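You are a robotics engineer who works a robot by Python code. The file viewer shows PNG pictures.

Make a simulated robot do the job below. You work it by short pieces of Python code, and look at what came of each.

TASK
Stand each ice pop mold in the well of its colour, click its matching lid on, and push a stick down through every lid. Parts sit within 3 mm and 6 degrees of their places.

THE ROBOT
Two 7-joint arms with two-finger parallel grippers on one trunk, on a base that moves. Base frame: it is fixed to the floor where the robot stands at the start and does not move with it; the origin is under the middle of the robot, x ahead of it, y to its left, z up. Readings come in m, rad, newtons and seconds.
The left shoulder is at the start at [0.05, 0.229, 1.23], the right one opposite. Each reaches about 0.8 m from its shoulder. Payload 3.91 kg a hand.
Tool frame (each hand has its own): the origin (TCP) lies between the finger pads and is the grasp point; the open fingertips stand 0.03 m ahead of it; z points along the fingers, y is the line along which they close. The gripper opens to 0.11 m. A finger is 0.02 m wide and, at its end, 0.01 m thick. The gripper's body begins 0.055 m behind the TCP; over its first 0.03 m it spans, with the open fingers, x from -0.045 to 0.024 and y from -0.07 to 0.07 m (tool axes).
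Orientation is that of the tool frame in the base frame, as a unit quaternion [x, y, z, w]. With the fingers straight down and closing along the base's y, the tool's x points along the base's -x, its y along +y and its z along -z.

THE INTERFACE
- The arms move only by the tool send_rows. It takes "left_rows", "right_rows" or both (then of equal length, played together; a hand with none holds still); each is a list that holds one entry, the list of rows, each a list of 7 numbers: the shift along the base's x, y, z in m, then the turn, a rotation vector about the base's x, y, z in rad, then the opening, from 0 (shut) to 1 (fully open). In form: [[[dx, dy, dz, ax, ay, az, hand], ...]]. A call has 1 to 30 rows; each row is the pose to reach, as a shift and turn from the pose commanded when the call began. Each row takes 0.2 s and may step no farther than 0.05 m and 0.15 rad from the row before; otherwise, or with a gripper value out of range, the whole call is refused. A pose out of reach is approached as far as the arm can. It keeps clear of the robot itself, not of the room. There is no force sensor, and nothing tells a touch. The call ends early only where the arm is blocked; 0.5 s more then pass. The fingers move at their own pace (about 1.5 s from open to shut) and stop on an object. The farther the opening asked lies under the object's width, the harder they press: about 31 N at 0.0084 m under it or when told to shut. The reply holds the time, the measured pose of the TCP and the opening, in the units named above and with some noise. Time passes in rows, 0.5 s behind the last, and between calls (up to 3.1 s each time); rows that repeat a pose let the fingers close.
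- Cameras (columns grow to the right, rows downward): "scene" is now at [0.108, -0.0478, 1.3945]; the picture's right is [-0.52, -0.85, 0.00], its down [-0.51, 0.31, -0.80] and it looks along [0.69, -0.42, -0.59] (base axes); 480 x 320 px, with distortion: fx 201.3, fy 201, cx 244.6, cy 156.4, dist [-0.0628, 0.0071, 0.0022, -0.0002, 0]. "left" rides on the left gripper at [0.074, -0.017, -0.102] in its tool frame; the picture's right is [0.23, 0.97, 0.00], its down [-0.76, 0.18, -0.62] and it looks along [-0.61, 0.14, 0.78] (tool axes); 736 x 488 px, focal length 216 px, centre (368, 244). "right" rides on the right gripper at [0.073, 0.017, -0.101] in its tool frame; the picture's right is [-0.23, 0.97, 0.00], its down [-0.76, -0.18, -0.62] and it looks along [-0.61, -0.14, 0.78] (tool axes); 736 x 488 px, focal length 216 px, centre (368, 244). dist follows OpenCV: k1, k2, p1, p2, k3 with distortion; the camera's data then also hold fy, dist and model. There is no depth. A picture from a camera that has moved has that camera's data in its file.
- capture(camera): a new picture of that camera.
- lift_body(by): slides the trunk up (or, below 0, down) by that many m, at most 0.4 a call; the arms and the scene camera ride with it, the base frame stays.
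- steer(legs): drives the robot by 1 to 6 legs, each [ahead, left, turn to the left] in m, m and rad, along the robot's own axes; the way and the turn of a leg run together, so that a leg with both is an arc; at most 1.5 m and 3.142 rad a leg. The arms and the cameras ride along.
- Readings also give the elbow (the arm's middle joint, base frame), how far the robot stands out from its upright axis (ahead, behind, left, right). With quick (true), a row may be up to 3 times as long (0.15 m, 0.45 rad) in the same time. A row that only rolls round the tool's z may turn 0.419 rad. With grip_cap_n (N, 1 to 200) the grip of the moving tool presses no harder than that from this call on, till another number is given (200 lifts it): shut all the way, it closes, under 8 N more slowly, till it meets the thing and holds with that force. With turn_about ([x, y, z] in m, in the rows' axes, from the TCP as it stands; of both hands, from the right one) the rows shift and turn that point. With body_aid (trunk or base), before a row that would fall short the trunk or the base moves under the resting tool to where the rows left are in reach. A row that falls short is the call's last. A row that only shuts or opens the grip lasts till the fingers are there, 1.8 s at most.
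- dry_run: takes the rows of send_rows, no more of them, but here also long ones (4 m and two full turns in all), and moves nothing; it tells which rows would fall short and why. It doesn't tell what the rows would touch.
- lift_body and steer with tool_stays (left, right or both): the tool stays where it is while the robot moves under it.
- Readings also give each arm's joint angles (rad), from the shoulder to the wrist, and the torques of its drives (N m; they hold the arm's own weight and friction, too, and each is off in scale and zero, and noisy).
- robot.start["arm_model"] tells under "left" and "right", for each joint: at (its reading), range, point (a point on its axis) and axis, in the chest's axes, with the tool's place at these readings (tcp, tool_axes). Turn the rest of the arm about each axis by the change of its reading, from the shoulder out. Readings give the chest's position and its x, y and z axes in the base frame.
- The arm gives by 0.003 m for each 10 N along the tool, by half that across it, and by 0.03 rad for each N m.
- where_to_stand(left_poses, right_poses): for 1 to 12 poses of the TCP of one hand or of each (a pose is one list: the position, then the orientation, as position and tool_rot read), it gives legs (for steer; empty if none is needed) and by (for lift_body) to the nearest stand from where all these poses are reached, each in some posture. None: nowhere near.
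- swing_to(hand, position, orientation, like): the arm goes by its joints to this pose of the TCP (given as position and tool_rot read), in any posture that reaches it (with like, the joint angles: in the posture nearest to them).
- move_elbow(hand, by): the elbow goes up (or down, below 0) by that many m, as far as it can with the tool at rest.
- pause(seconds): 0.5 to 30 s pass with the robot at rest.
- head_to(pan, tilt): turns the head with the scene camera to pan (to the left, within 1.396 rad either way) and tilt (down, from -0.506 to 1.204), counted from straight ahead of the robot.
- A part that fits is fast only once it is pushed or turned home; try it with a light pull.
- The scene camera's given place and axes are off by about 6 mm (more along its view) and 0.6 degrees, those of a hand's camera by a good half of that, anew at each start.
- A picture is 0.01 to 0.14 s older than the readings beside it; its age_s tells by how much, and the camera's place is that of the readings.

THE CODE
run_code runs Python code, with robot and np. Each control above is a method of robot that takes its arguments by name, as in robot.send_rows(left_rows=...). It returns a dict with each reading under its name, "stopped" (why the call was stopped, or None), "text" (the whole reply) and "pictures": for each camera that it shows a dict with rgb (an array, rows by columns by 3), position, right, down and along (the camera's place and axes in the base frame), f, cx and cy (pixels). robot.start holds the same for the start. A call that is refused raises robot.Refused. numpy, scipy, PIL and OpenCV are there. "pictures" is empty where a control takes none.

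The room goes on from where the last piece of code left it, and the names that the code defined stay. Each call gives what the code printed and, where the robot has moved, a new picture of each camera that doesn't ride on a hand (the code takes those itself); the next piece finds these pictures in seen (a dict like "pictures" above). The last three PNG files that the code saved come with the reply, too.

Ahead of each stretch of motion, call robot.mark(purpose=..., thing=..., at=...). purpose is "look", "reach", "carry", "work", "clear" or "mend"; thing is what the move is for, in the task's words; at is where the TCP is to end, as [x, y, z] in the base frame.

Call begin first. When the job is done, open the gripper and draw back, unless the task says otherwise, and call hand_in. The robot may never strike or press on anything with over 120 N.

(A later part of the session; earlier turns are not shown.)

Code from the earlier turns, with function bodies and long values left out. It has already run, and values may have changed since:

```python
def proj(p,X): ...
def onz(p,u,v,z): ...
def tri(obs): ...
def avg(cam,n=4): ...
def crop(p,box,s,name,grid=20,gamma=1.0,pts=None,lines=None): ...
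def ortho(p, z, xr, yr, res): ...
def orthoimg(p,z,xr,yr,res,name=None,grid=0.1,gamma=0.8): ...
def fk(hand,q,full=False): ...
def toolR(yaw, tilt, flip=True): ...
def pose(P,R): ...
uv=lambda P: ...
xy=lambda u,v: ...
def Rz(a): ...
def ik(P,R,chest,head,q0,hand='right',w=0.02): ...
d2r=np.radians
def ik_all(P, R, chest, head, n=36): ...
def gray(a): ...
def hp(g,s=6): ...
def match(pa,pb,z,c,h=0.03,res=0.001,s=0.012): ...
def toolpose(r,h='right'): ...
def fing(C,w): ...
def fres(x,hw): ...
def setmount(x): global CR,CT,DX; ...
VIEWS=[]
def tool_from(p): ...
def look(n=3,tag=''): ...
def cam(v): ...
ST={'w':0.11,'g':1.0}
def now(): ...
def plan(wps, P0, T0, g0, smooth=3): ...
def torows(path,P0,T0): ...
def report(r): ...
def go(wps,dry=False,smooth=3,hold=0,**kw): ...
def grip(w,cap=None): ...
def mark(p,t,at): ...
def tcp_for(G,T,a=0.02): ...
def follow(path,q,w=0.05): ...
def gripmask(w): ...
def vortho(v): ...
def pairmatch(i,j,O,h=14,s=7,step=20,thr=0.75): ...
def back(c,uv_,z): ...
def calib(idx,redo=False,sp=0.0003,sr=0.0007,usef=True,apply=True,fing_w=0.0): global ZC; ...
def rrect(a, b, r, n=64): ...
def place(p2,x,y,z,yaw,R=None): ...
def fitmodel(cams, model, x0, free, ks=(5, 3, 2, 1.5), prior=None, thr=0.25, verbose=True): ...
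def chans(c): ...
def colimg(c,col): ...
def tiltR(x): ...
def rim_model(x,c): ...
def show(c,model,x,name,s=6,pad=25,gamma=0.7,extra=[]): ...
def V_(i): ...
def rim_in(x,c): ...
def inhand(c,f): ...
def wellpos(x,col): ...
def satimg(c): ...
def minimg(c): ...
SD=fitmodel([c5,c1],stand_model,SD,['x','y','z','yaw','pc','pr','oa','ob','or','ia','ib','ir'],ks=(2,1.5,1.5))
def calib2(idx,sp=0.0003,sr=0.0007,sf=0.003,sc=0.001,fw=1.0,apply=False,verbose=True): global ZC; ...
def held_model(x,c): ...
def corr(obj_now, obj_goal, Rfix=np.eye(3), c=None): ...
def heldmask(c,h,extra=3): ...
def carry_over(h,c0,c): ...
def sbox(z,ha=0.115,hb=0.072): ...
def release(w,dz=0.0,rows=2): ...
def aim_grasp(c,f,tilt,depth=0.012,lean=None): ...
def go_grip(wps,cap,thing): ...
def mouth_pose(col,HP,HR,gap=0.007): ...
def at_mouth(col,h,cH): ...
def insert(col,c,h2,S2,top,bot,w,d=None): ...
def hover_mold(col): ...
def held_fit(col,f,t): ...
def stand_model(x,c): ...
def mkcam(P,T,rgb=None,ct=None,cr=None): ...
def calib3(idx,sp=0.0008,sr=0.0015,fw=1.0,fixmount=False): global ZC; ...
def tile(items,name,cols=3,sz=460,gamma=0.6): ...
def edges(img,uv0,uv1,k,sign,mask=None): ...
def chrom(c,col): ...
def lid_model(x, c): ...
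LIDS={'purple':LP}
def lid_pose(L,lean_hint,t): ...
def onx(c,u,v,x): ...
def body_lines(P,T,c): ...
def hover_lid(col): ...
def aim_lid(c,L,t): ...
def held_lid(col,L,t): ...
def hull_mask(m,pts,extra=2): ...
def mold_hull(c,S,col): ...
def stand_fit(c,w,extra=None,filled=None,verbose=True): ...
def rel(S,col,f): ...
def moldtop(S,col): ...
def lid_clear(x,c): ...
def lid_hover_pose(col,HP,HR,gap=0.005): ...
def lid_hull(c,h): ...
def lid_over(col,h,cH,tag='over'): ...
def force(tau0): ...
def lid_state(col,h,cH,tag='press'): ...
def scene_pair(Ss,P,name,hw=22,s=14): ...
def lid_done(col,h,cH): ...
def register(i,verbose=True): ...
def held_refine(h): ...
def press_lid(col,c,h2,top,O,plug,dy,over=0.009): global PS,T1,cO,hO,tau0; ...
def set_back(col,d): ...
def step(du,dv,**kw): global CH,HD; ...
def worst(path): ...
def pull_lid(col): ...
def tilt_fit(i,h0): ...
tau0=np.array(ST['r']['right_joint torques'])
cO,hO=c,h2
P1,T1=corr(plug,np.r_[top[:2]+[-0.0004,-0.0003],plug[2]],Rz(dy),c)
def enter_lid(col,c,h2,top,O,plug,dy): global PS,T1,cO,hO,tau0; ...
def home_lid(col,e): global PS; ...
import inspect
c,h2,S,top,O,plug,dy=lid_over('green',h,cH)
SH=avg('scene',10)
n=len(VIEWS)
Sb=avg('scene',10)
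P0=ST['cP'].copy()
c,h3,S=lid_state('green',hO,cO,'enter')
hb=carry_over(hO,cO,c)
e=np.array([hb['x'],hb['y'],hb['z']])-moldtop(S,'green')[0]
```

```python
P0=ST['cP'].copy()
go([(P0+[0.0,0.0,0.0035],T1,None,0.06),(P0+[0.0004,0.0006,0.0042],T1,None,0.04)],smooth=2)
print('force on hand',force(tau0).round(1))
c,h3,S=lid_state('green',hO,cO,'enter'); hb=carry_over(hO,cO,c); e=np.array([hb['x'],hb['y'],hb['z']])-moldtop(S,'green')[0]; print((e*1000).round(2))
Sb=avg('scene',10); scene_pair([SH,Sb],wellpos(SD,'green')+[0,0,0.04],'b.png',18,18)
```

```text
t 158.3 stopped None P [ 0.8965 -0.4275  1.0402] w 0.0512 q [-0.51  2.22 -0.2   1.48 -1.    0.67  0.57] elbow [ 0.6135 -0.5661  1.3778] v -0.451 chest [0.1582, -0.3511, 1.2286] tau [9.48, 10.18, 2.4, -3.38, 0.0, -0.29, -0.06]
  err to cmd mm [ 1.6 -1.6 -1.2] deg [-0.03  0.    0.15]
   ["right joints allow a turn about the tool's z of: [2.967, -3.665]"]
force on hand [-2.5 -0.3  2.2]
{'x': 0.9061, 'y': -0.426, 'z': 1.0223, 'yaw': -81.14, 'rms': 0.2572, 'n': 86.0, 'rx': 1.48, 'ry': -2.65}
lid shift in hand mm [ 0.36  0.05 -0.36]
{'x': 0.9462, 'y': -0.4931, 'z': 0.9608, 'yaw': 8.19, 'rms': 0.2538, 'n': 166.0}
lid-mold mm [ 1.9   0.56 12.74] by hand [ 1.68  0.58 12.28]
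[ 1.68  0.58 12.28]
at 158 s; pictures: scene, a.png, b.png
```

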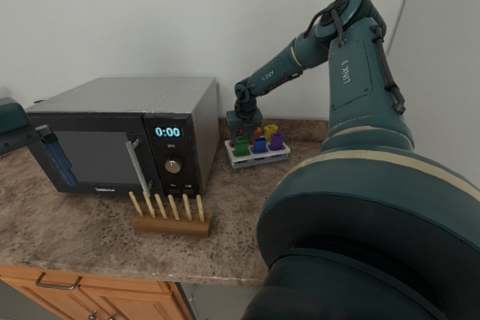

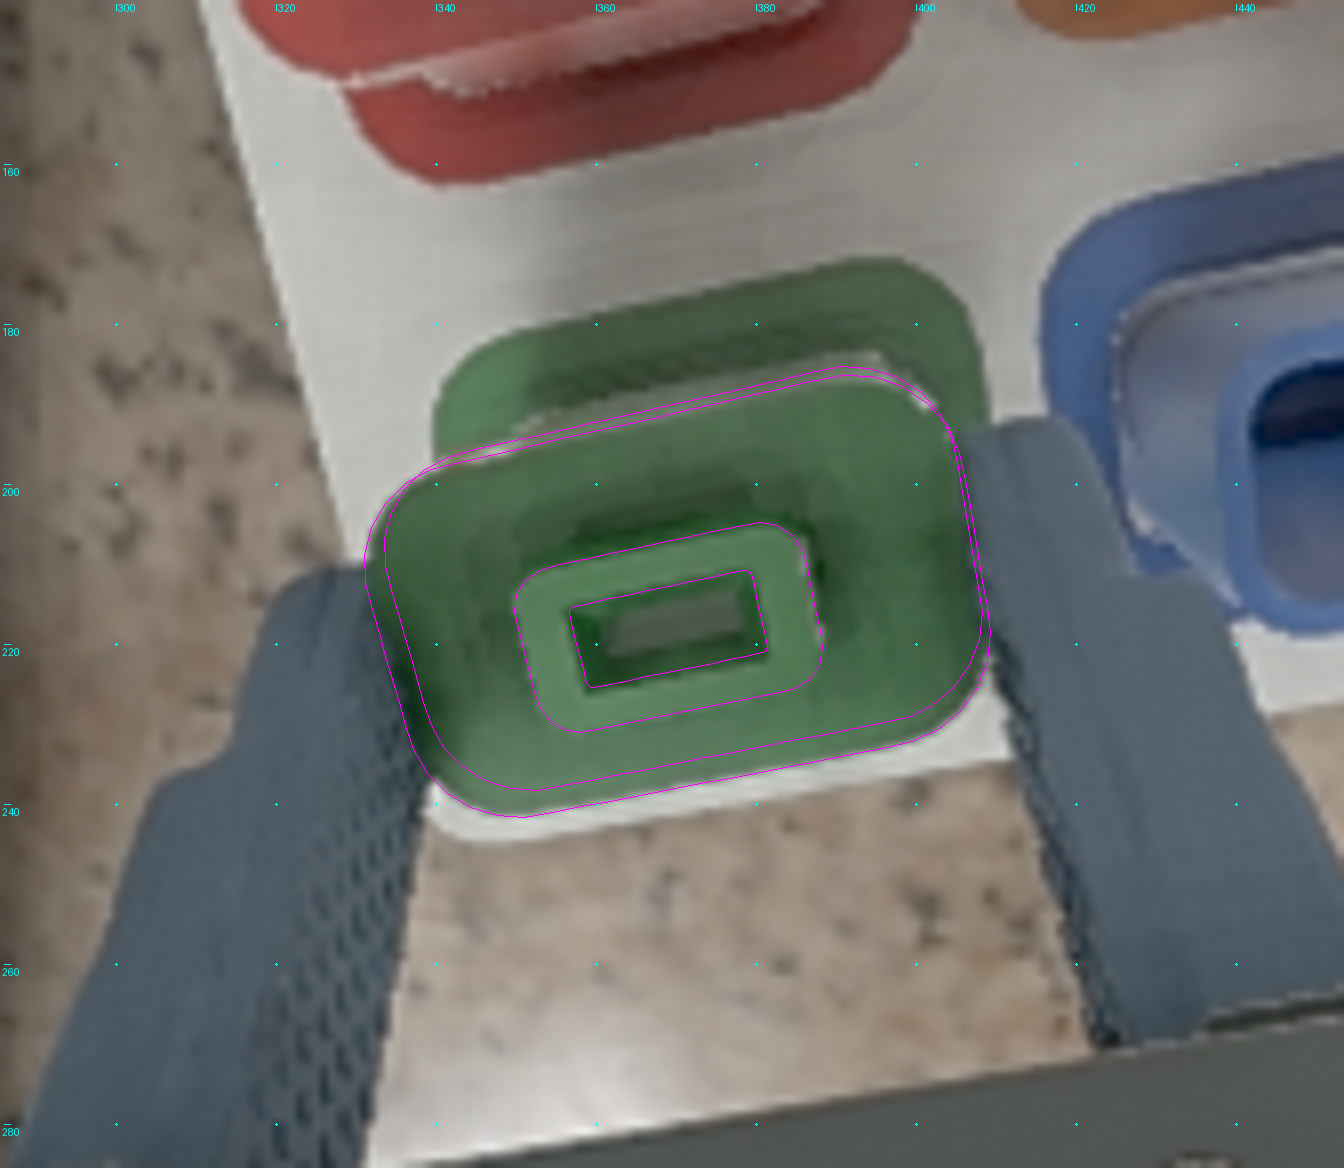

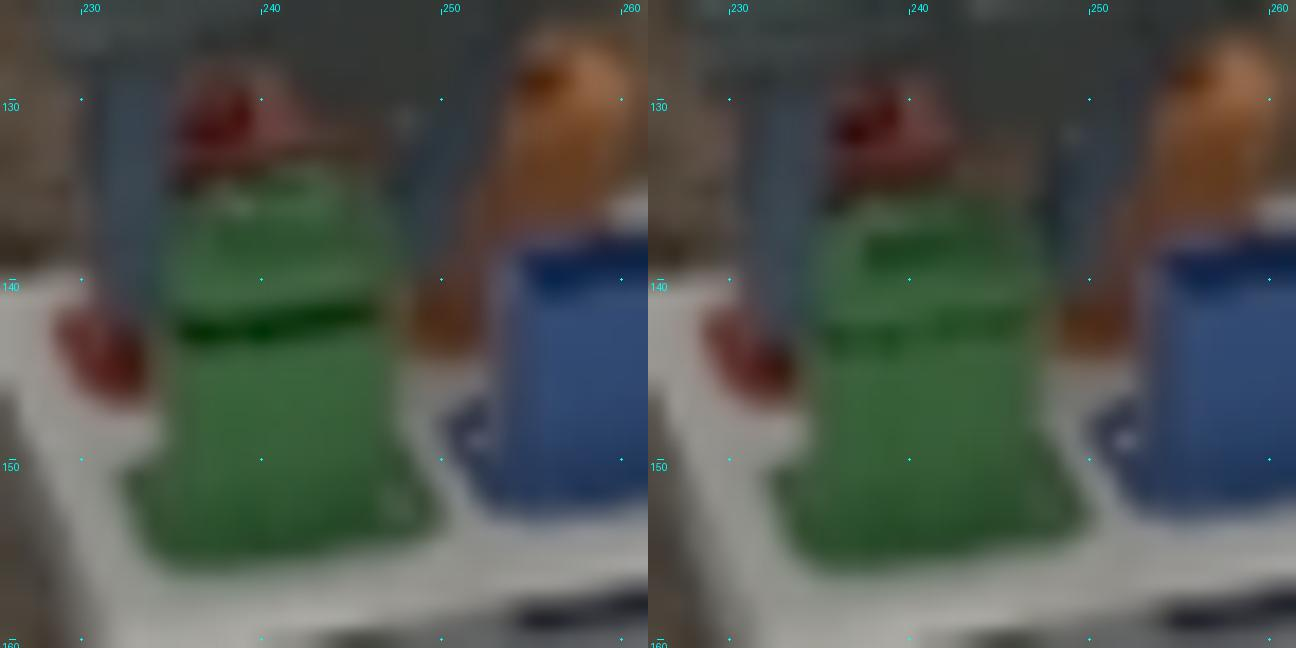

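```python
P0=ST['cP'].copy()
go([(P0+[-0.0002,0.0,0.0018],T1,None,0.05),(P0+[-0.0011,0.0,0.0016],T1,None,0.04),(P0+[-0.0011,0.0,-0.0036],T1,None,0.06)],smooth=2)
print('force on hand',force(tau0).round(1))
c,h3,S=lid_state('green',hO,cO,'enter'); hb=carry_over(hO,cO,c); e=np.array([hb['x'],hb['y'],hb['z']])-moldtop(S,'green')[0]; print((e*1000).round(2))
Sb=avg('scene',10); scene_pair([SH,Sb],wellpos(SD,'green')+[0,0,0.04],'b.png',18,18)
```

```text
t 159.6 stopped None P [ 0.8935 -0.4267  1.0363] w 0.0512 q [-0.51  2.22 -0.21  1.49 -1.    0.66  0.58] elbow [ 0.6158 -0.5646  1.3808] v -0.449 chest [0.158, -0.3511, 1.2287] tau [9.59, 9.22, 2.58, -3.52, 0.01, -0.26, -0.17]
  err to cmd mm [-0.3 -0.8 -1.5] deg [-0.    0.06  0.25]
   ["right joints allow a turn about the tool's z of: [2.967, -3.665]"]
force on hand [-3.8 -0.8  3.7]
{'x': 0.9032, 'y': -0.4253, 'z': 1.0187, 'yaw': -80.53, 'rms': 0.2914, 'n': 85.0, 'rx': 0.38, 'ry': -2.82}
lid shift in hand mm [ 0.47  0.07 -0.5 ]
{'x': 0.9448, 'y': -0.4925, 'z': 0.959, 'yaw': 8.26, 'rms': 0.2384, 'n': 150.0}
lid-mold mm [ 0.37  0.77 10.87] by hand [ 0.08  0.79 10.24]
[ 0.08  0.79 10.24]
at 160 s; pictures: scene, a.png, b.png
```

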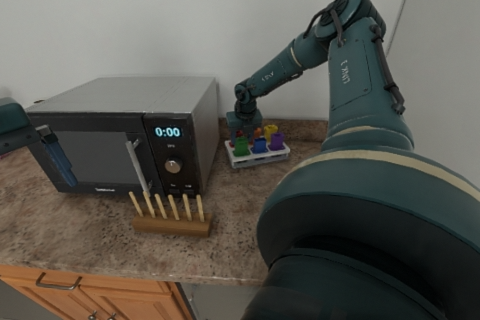

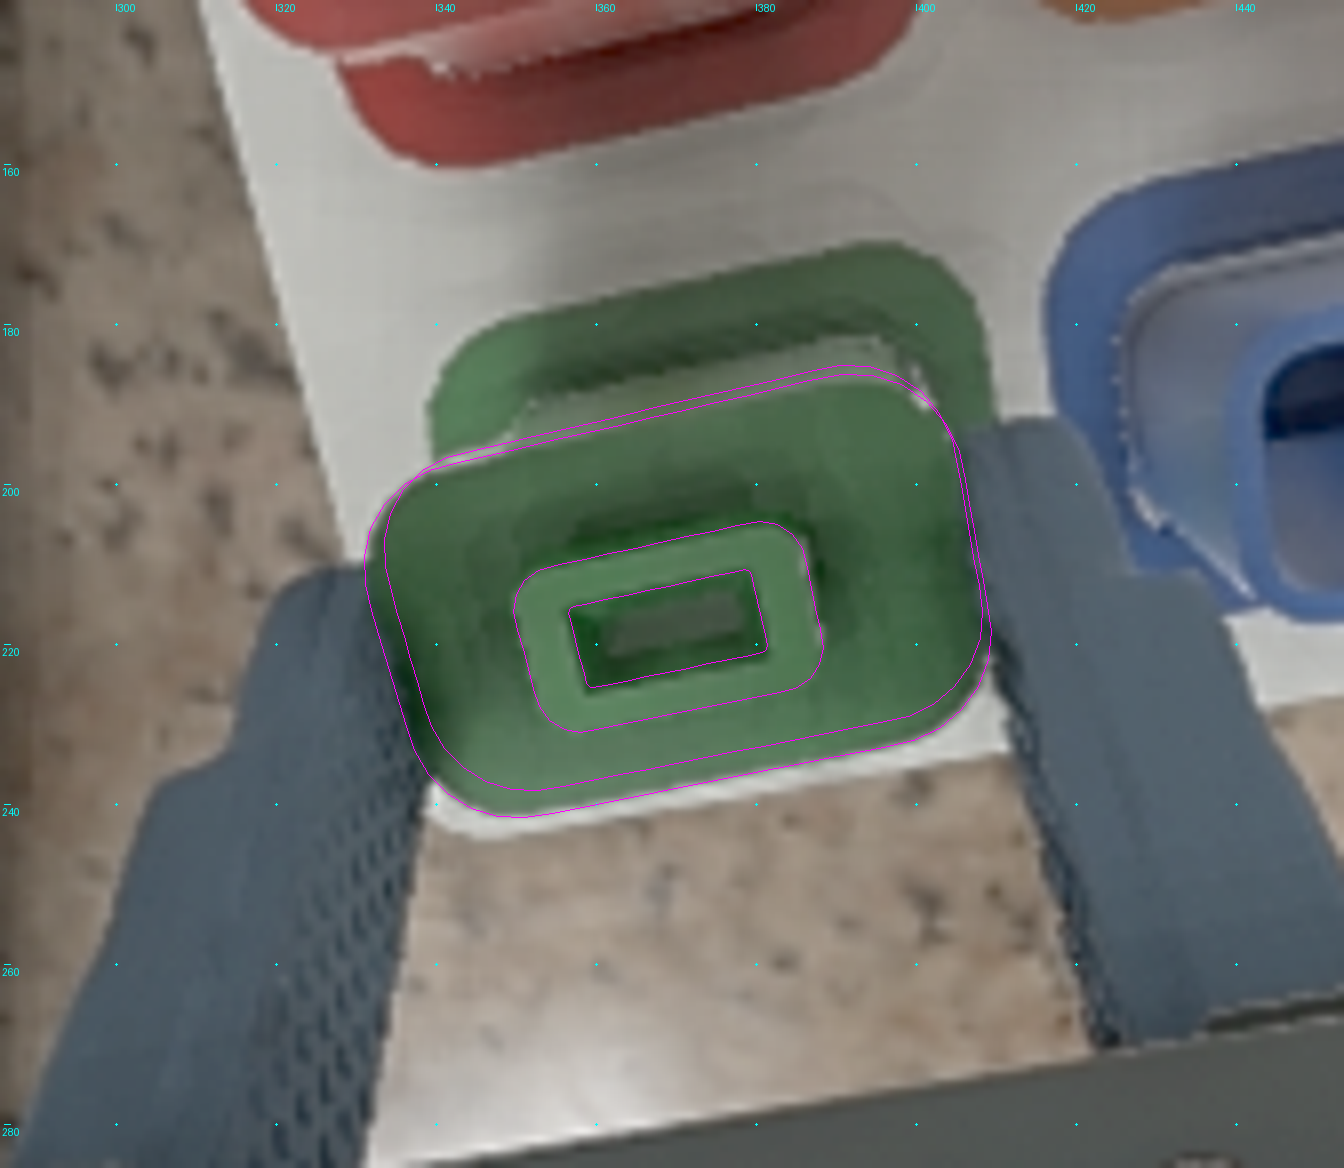

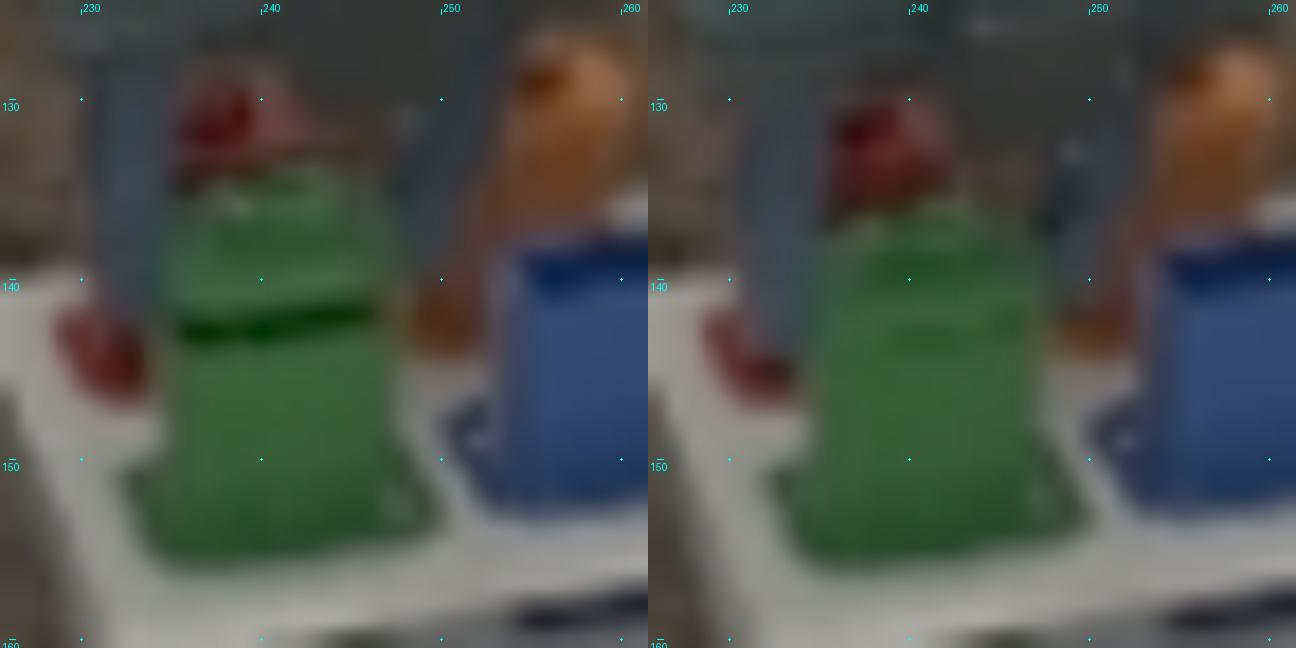

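```python
d=home_lid('green',e)
```

```text
t 160.8 stopped None P [ 0.8936 -0.4278  1.0348] w 0.0512 q [-0.53  2.22 -0.2   1.49 -1.01  0.65  0.58] elbow [ 0.6171 -0.5594  1.3778] v -0.444 chest [0.157, -0.3516, 1.229] tau [4.73, 6.41, 0.91, -0.09, 0.12, -0.23, -0.04]
  err to cmd mm [-0.2 -1.2  8.5] deg [-0.02 -0.32  0.24]
   ["right joints allow a turn about the tool's z of: [2.967, -3.665]"]
force on hand [-3.9 -3.4 16.1]
{'x': 0.9033, 'y': -0.4264, 'z': 1.017, 'yaw': -80.82, 'rms': 0.2678, 'n': 86.0, 'rx': 0.85, 'ry': -3.01}
lid shift in hand mm [ 0.37  0.04 -0.34]
{'x': 0.9447, 'y': -0.4937, 'z': 0.9613, 'yaw': 8.23, 'rms': 0.2574, 'n': 162.0}
lid-mold mm [0.57 0.91 6.9 ] by hand [0.33 0.92 6.46]
t 161.9 stopped None P [ 0.895  -0.4273  1.0428] w 0.0512 q [-0.49  2.22 -0.21  1.49 -1.    0.68  0.57] elbow [ 0.614  -0.5662  1.3819] v -0.451 chest [0.1591, -0.3502, 1.2286] tau [9.97, 10.09, 2.37, -3.04, -0.03, -0.37, -0.12]
  err to cmd mm [ 1.2 -1.  -2.3] deg [-0.07 -0.    0.12]
   ["right joints allow a turn about the tool's z of: [2.967, -3.665]"]
{'x': 0.9461, 'y': -0.4929, 'z': 0.9598, 'yaw': 8.19, 'rms': 0.2211, 'n': 162.0}
lid over well mm [ 0.13  1.19 15.92]
at 162 s; pictures: scene, a.png, b.png
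```

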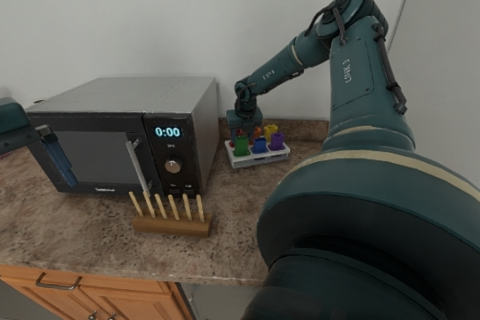

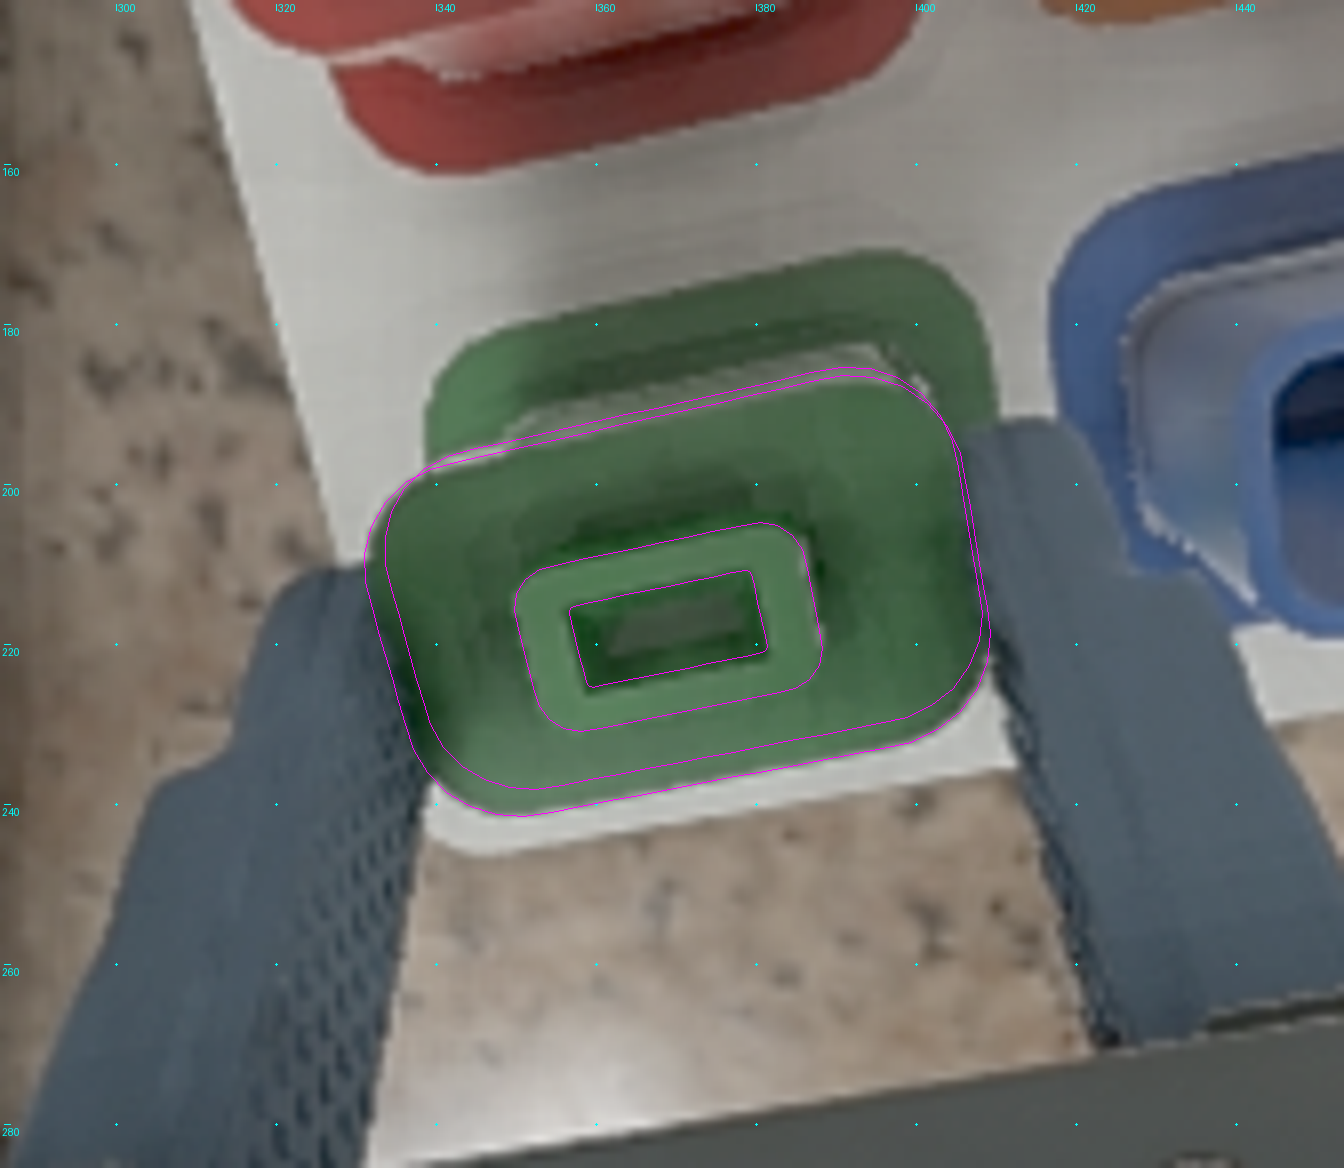

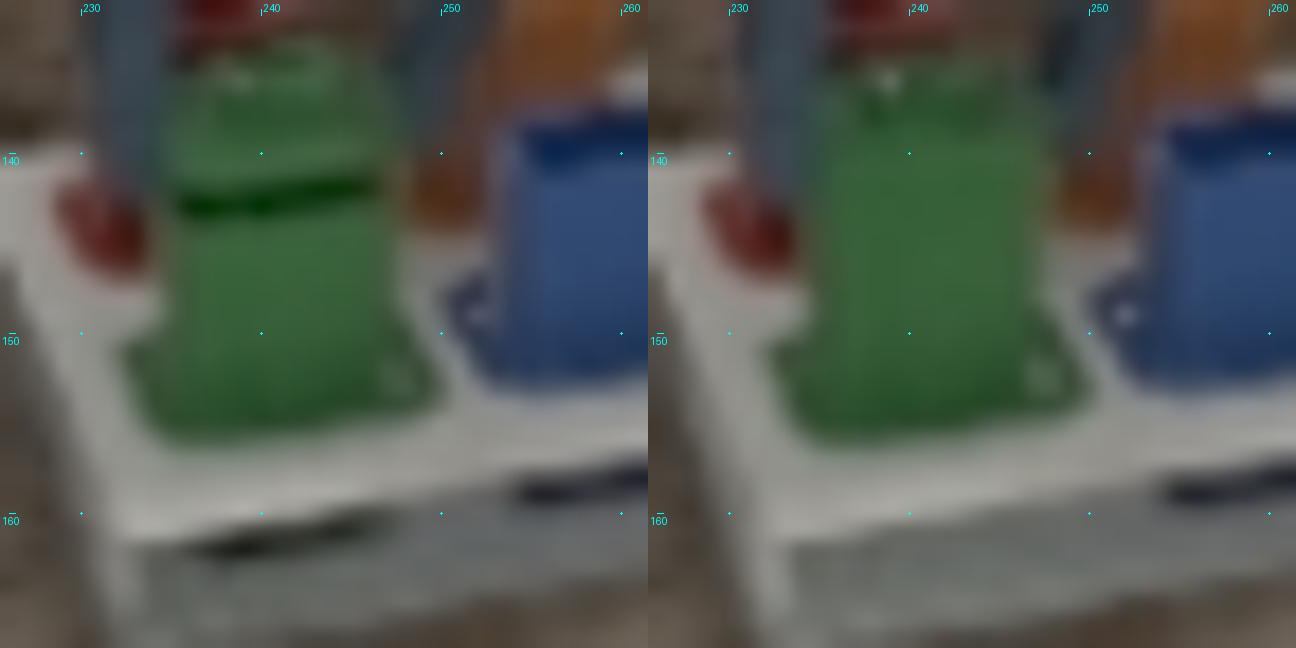

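```python
c,h2,S=set_back('green',d)
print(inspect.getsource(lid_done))
t=d2r(17); Pb,Tb=lid_pose(LIDS['blue'],-14,t); print(Pb,LIDS['blue'])
P0=ST['cP']
wps=[(P0+[0,0,0.042],None),(np.array([0.80,-0.47,1.075]),toolR(d2r(0),t),0.07),(np.r_[Pb[:2]+[0.02,0.01],1.02],Tb),(Pb+[0,0,0.033],Tb,0.07,0.6)]
path=go(wps,dry=True); print(worst(path).round(3)); follow(path,np.array(ST['q']))
```

```text
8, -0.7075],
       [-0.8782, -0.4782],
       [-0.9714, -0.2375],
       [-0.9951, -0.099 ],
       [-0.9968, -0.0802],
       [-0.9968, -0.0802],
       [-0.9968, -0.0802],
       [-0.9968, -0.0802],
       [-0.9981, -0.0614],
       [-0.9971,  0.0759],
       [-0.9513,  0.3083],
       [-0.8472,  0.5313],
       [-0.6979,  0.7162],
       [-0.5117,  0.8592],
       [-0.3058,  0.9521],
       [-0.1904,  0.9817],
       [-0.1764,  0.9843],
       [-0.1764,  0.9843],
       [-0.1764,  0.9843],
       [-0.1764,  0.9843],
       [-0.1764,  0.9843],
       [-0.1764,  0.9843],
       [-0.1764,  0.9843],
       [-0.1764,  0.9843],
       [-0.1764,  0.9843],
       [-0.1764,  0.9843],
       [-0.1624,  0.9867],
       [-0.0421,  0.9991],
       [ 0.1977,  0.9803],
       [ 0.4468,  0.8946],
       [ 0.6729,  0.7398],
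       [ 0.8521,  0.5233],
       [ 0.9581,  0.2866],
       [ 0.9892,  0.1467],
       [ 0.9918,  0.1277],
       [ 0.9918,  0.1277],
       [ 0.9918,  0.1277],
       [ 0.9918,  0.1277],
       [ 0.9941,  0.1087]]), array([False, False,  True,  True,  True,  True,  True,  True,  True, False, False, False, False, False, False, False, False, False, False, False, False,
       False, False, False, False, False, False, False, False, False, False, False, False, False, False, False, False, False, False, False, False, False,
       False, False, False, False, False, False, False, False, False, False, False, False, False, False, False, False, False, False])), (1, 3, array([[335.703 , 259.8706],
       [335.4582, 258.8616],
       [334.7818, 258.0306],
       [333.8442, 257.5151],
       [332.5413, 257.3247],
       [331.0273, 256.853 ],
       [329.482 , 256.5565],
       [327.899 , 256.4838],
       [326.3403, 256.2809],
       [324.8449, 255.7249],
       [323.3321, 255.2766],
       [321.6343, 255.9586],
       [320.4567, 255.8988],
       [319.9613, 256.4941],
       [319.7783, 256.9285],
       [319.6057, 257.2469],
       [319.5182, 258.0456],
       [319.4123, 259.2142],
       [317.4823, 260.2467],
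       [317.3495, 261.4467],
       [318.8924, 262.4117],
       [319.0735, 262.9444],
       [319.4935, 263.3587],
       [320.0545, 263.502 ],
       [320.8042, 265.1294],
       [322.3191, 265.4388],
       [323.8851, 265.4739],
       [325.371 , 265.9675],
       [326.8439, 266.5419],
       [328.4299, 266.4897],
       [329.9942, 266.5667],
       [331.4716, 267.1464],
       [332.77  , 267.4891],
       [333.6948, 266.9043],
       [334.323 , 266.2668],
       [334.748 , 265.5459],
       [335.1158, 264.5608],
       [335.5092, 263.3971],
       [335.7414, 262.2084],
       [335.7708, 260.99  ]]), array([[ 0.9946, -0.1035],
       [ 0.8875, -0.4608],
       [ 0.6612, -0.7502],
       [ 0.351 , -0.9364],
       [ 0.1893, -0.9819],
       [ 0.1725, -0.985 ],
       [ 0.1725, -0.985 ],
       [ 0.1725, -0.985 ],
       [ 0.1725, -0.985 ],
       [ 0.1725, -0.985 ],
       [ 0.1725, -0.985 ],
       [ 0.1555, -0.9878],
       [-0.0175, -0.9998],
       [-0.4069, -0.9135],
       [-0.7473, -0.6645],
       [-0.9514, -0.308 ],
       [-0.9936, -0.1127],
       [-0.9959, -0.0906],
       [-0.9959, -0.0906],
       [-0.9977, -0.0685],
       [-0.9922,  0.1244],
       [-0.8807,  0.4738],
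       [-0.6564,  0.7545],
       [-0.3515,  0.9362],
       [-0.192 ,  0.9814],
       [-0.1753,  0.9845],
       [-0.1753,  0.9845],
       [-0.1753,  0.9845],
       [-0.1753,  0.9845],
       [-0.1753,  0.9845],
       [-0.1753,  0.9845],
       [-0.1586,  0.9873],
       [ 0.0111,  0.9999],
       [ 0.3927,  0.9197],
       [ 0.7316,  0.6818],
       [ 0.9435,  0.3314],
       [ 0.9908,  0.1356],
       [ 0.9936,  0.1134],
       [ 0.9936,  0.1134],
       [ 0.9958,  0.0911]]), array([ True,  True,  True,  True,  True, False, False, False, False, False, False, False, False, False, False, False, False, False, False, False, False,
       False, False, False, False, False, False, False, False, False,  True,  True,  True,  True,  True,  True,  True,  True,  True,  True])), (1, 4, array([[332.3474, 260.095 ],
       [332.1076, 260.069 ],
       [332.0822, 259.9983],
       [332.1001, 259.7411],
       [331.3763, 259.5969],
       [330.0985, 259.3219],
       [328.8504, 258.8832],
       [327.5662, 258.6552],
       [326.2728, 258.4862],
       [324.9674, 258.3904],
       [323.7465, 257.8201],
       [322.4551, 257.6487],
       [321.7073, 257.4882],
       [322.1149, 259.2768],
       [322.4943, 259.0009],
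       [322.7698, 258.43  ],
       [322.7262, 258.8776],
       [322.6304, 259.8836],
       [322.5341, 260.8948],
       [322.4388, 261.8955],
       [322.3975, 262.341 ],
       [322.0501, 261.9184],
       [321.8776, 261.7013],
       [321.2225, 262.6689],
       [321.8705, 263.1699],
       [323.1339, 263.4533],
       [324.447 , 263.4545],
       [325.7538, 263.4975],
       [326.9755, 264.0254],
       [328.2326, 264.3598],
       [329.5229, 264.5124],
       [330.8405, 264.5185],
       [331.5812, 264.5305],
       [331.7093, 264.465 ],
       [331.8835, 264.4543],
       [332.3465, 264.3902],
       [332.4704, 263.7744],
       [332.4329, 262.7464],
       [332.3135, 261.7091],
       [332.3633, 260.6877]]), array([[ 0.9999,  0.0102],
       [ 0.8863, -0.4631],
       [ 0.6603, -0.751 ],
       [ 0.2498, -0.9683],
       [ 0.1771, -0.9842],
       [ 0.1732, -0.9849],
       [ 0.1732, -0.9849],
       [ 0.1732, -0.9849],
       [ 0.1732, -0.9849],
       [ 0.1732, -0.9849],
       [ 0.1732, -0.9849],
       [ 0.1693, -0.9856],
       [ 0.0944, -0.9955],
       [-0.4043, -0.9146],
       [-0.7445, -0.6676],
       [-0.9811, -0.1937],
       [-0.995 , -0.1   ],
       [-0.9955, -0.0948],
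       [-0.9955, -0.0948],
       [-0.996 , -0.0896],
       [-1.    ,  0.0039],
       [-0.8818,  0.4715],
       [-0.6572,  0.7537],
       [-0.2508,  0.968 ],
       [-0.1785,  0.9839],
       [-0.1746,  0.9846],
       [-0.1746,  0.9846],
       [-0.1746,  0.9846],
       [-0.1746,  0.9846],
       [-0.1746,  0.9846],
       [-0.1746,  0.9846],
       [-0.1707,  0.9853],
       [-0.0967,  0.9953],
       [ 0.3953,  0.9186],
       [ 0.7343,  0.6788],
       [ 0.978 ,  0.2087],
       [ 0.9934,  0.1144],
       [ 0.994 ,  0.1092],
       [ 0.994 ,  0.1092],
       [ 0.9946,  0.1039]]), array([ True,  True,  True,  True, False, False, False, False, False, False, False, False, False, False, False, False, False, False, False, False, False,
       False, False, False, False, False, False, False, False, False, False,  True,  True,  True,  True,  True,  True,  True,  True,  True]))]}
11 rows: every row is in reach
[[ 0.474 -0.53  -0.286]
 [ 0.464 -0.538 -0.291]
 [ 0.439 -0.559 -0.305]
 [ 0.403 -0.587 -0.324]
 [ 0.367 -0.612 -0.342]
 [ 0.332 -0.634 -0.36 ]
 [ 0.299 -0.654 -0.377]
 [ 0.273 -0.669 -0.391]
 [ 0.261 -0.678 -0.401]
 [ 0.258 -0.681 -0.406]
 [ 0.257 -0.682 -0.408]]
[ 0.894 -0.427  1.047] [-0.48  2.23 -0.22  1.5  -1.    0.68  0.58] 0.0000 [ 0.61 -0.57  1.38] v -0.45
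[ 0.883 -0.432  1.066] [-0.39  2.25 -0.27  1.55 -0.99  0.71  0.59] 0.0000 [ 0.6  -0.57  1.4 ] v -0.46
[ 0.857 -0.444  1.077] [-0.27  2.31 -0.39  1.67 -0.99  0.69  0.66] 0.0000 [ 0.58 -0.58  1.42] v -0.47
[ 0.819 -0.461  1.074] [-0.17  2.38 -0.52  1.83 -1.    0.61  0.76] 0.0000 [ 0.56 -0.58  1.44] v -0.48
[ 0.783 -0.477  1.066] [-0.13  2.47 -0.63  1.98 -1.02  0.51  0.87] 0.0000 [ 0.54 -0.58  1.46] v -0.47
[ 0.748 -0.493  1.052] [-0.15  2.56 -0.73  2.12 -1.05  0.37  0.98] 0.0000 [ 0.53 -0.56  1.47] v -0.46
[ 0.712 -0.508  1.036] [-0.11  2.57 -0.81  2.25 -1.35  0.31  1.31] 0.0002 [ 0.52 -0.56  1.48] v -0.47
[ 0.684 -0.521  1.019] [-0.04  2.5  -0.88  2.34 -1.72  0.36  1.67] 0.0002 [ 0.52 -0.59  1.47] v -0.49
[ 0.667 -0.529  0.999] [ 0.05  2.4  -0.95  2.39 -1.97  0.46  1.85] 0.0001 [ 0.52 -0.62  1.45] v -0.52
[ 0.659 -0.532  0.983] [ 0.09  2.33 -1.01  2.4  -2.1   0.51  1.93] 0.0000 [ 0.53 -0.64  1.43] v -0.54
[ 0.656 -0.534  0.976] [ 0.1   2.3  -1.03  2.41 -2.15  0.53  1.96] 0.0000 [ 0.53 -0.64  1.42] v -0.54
at 164 s; pictures: scene, a.png
```

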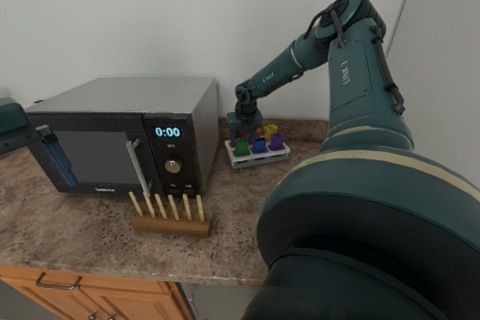

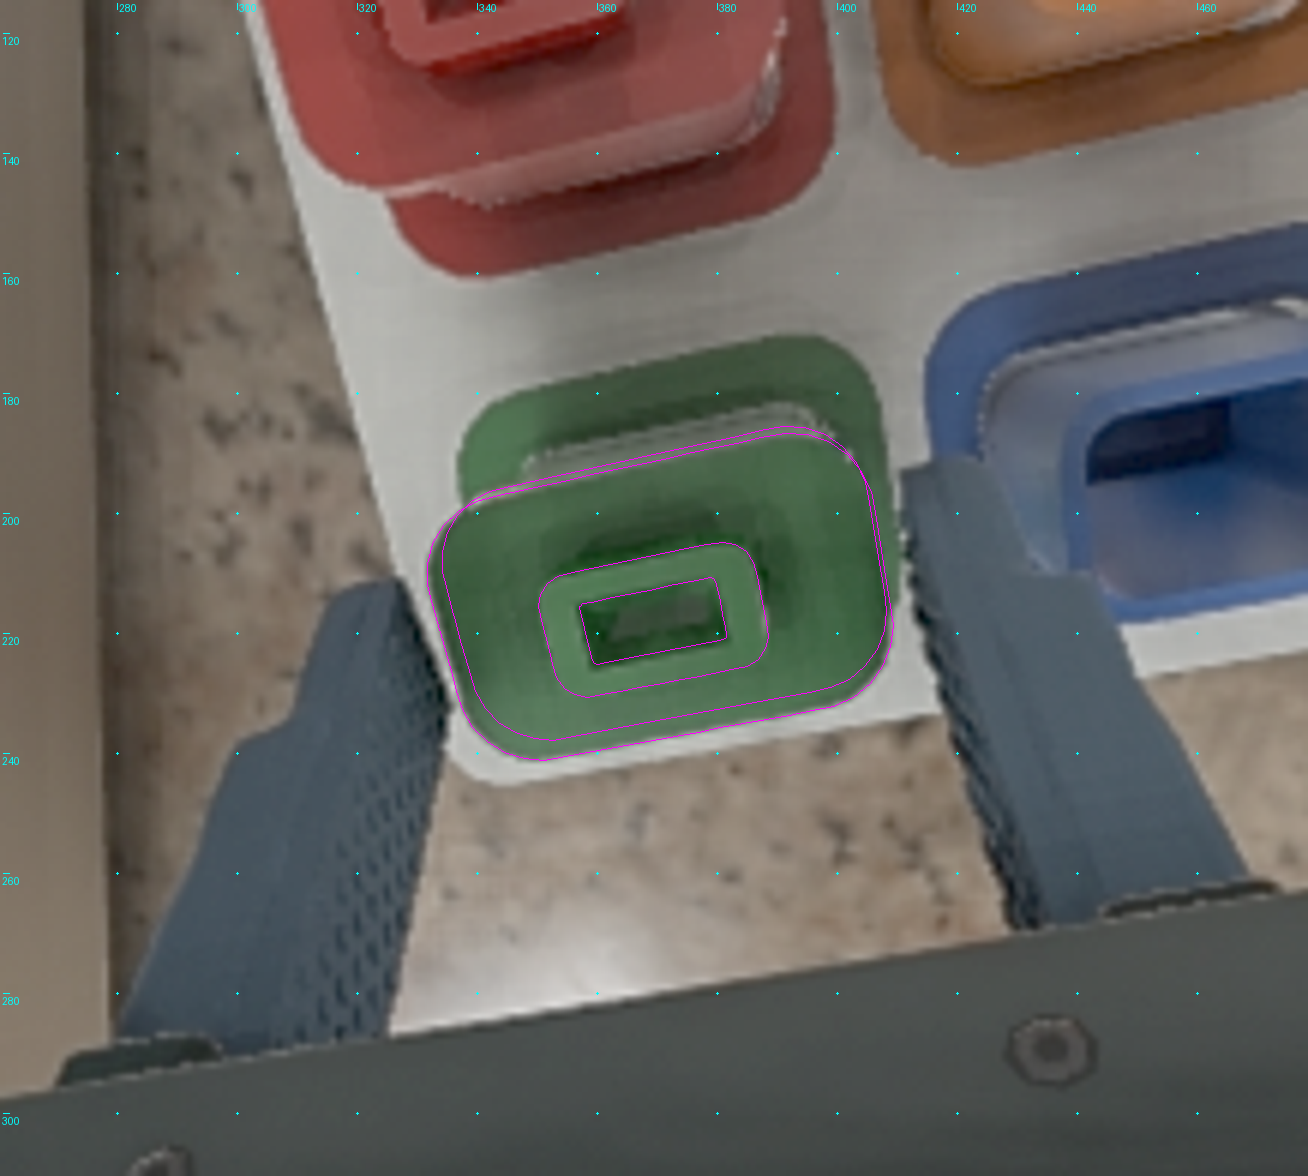

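```python
iG=len(VIEWS)-1
mark('reach','blue lid',Pb); go(wps)
c,L=hover_lid('blue'); Pc,Tc=aim_lid(c,L,t); print(Pc,ST['cP'],np.degrees(np.arctan2(Tc[1,0],Tc[0,0])))
path=go([(Pc+[0,0,0.015],Tc,0.066,0.5),(Pc,Tc,0.064,0.35)],dry=True)
```

```text
t 166.2 stopped None P [ 0.6564 -0.5349  0.9738] w 0.0699 q [ 0.21  2.25 -1.08  2.4  -2.11  0.6   1.87] elbow [ 0.5226 -0.6609  1.4081] v -0.560 chest [0.159, -0.3502, 1.2287] tau [1.95, 8.57, 1.61, -0.22, -0.15, 0.06, -0.08]
  err to cmd mm [ 0.1 -1.2 -2.6] deg [0.   0.09 0.15]
   ["right joints allow a turn about the tool's z of: [1.396, -5.76]"]
{'x': 0.6629, 'y': -0.5357, 'yaw': 76.67, 'rms': 0.1999, 'n': 118.0}
{'x': 0.6628, 'y': -0.5357, 'z': 0.9222, 'yaw': 76.64, 'rms': 0.1611, 'n': 118.0}
[ 0.6553 -0.5325  0.9461] [ 0.6563 -0.5337  0.9764] -13.515835179681217
4 rows: every row is in reach
at 166 s; pictures: scene, a.png
```

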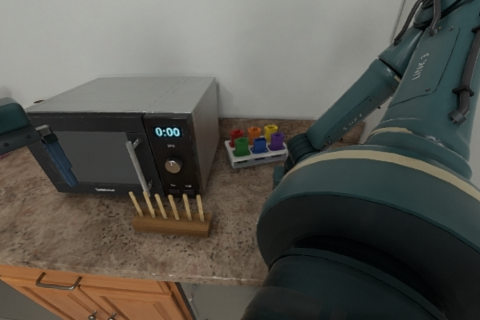

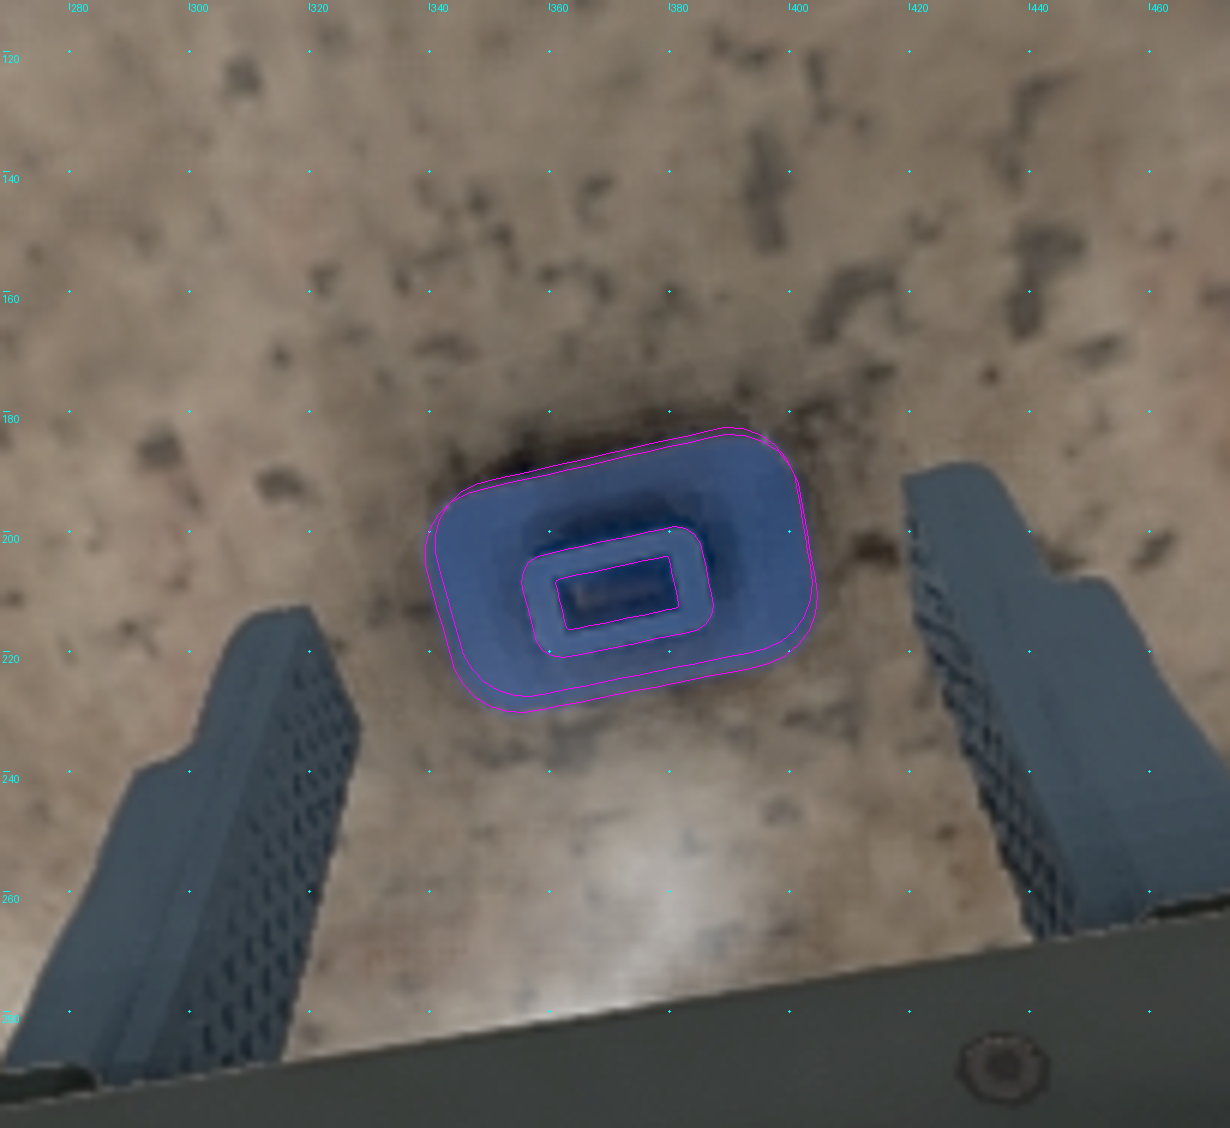

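```python
go_grip([(Pc+[0,0,0.015],Tc,0.066,0.5),(Pc,Tc,0.064,0.35)],200,'blue lid')
cH,h=held_lid('blue',L,t); cH,h=held_refine(h); HP,HR=inhand(cH,h)
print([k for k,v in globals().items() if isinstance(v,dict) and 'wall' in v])
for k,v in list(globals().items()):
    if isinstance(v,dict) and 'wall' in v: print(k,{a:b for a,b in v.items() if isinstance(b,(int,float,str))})
print([(i,v['tag']) for i,v in enumerate(VIEWS)][-22:])
```

```text
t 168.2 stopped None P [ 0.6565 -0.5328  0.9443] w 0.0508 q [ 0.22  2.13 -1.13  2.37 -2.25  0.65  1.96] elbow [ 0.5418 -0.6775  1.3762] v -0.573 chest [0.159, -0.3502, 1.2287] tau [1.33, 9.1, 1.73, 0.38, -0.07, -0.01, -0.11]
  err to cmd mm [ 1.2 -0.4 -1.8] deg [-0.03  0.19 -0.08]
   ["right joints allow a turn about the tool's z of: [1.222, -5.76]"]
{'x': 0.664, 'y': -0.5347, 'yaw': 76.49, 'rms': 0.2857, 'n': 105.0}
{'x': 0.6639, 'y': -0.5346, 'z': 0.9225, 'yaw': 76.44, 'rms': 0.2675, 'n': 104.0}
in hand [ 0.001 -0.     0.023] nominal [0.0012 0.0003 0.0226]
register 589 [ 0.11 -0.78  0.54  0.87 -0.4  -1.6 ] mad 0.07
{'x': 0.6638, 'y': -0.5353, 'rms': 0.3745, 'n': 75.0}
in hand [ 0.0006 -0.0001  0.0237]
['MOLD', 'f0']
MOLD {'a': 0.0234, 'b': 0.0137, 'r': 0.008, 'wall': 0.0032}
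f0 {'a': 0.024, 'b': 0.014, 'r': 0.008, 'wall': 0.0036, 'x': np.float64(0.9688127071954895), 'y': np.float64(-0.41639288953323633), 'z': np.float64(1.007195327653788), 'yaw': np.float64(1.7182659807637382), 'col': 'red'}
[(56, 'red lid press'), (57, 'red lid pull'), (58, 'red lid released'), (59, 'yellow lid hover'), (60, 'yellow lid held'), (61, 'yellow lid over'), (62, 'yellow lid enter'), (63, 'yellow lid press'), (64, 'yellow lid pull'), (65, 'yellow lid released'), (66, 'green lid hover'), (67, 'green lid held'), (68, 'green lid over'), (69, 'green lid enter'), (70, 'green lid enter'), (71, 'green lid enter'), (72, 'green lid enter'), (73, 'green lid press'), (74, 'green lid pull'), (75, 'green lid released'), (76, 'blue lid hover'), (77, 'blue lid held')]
at 168 s; pictures: scene, a.png
```

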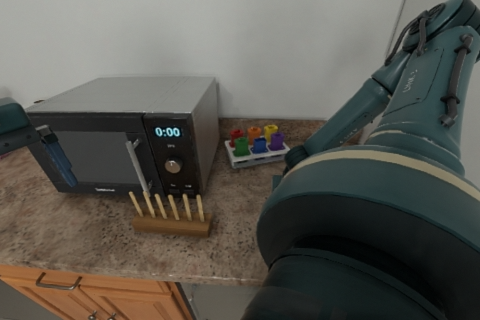

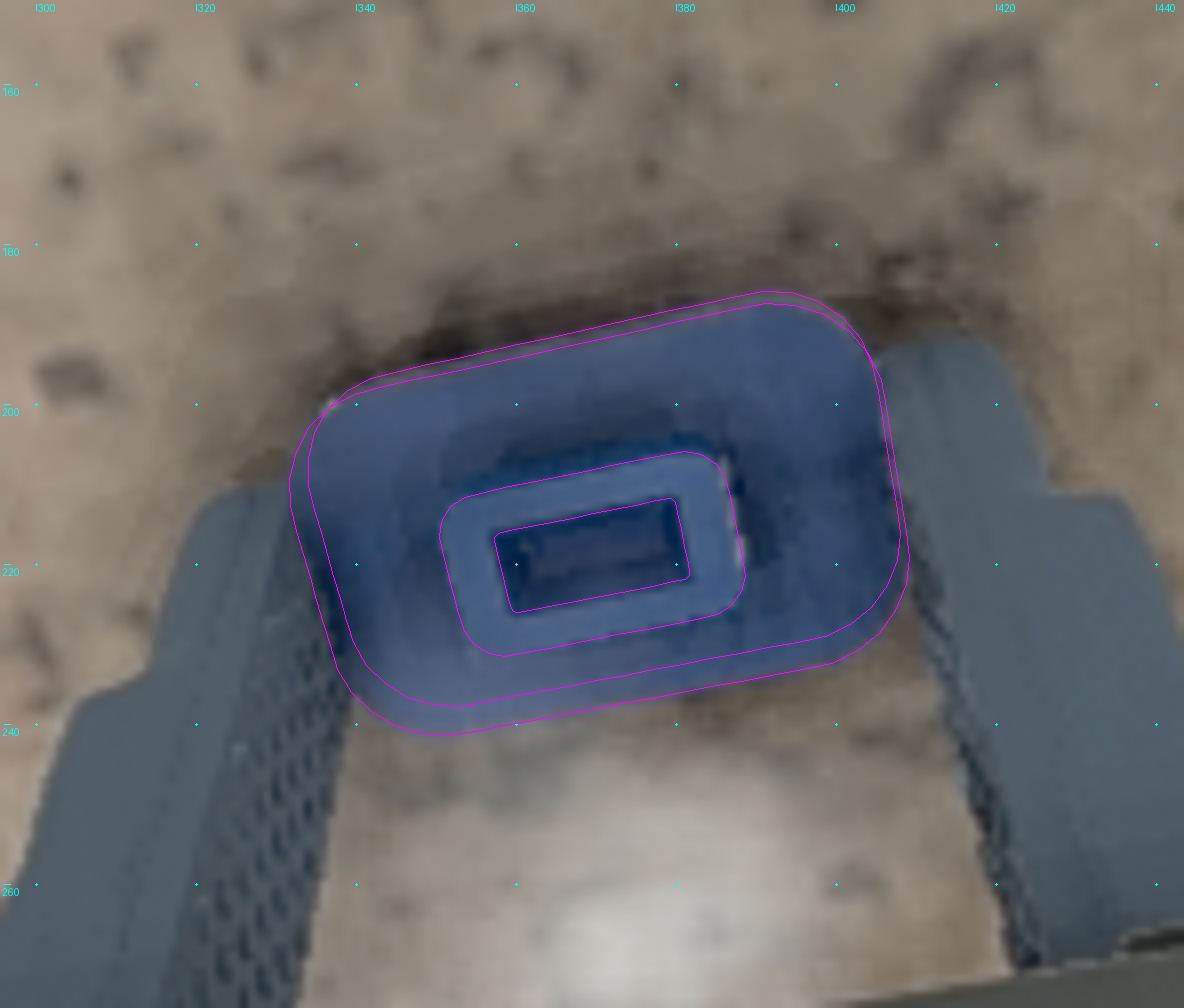

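```python
Pw,Tw=lid_hover_pose('blue',HP,HR,0.003); Pw=Pw+[0.0,0.0012,0.0012]; P0=ST['cP']
wps=[(P0+[0,0,0.036],None),(np.array([0.73,-0.525,1.045]),toolR(d2r(-6),t)),(np.array([0.83,-0.505,1.078]),toolR(d2r(5),t)),(np.r_[Pw[:2],1.075],Tw),(Pw,Tw,None,0.3)]
path=plan(wps,ST['cP'],ST['cT'],ST['g']); txt=robot.dry_run(right_rows=[torows(path,ST['cP'],ST['cT'])])['text']; print(txt,Pw)
if 'every row is in reach' in txt:
    mark('carry','blue lid',Pw-[0,0,0.01]); go(wps)
    c,h2,S,top,O,plug,dy=lid_over('blue',h,cH); SH=avg('scene',10)
    cc=register(len(VIEWS)-1); print('true-cmd',((cc['P']-ST['cP'])*1000).round(2))
```

```text
every row is in reach [ 0.9045 -0.4977  1.047 ]
t 170.7 stopped None P [ 0.9046 -0.4989  1.046 ] w 0.0508 q [-0.19  1.9  -0.22  1.41 -1.31  0.97  0.5 ] elbow [ 0.5998 -0.6448  1.3217] v -0.531 chest [0.1591, -0.3502, 1.2286] tau [6.86, 12.37, 3.69, -1.66, -0.13, -0.44, -0.08]
  err to cmd mm [ 0.1 -1.2 -1. ] deg [-0.22  0.1  -0.01]
   ["right joints allow a turn about the tool's z of: [3.316, -3.491]"]
{'x': 0.912, 'y': -0.4979, 'rms': 0.4531, 'n': 69.0}
lid shift in hand mm [ 0.04 -0.01  0.01]
{'x': 0.9452, 'y': -0.4932, 'z': 0.9606, 'yaw': 8.21, 'rms': 0.1401, 'n': 160.0}
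mold-lid mm [ 0.07 -0.2 ] plate top above rim 16.42 dyaw 0.17 tilt [-0.22  0.1 ]
register 894 [ 0.22  0.24 -0.21  0.4  -1.43 -0.41] mad 0.06
true-cmd [ 0.37 -0.96 -1.17]
at 171 s; pictures: scene, a.png
```

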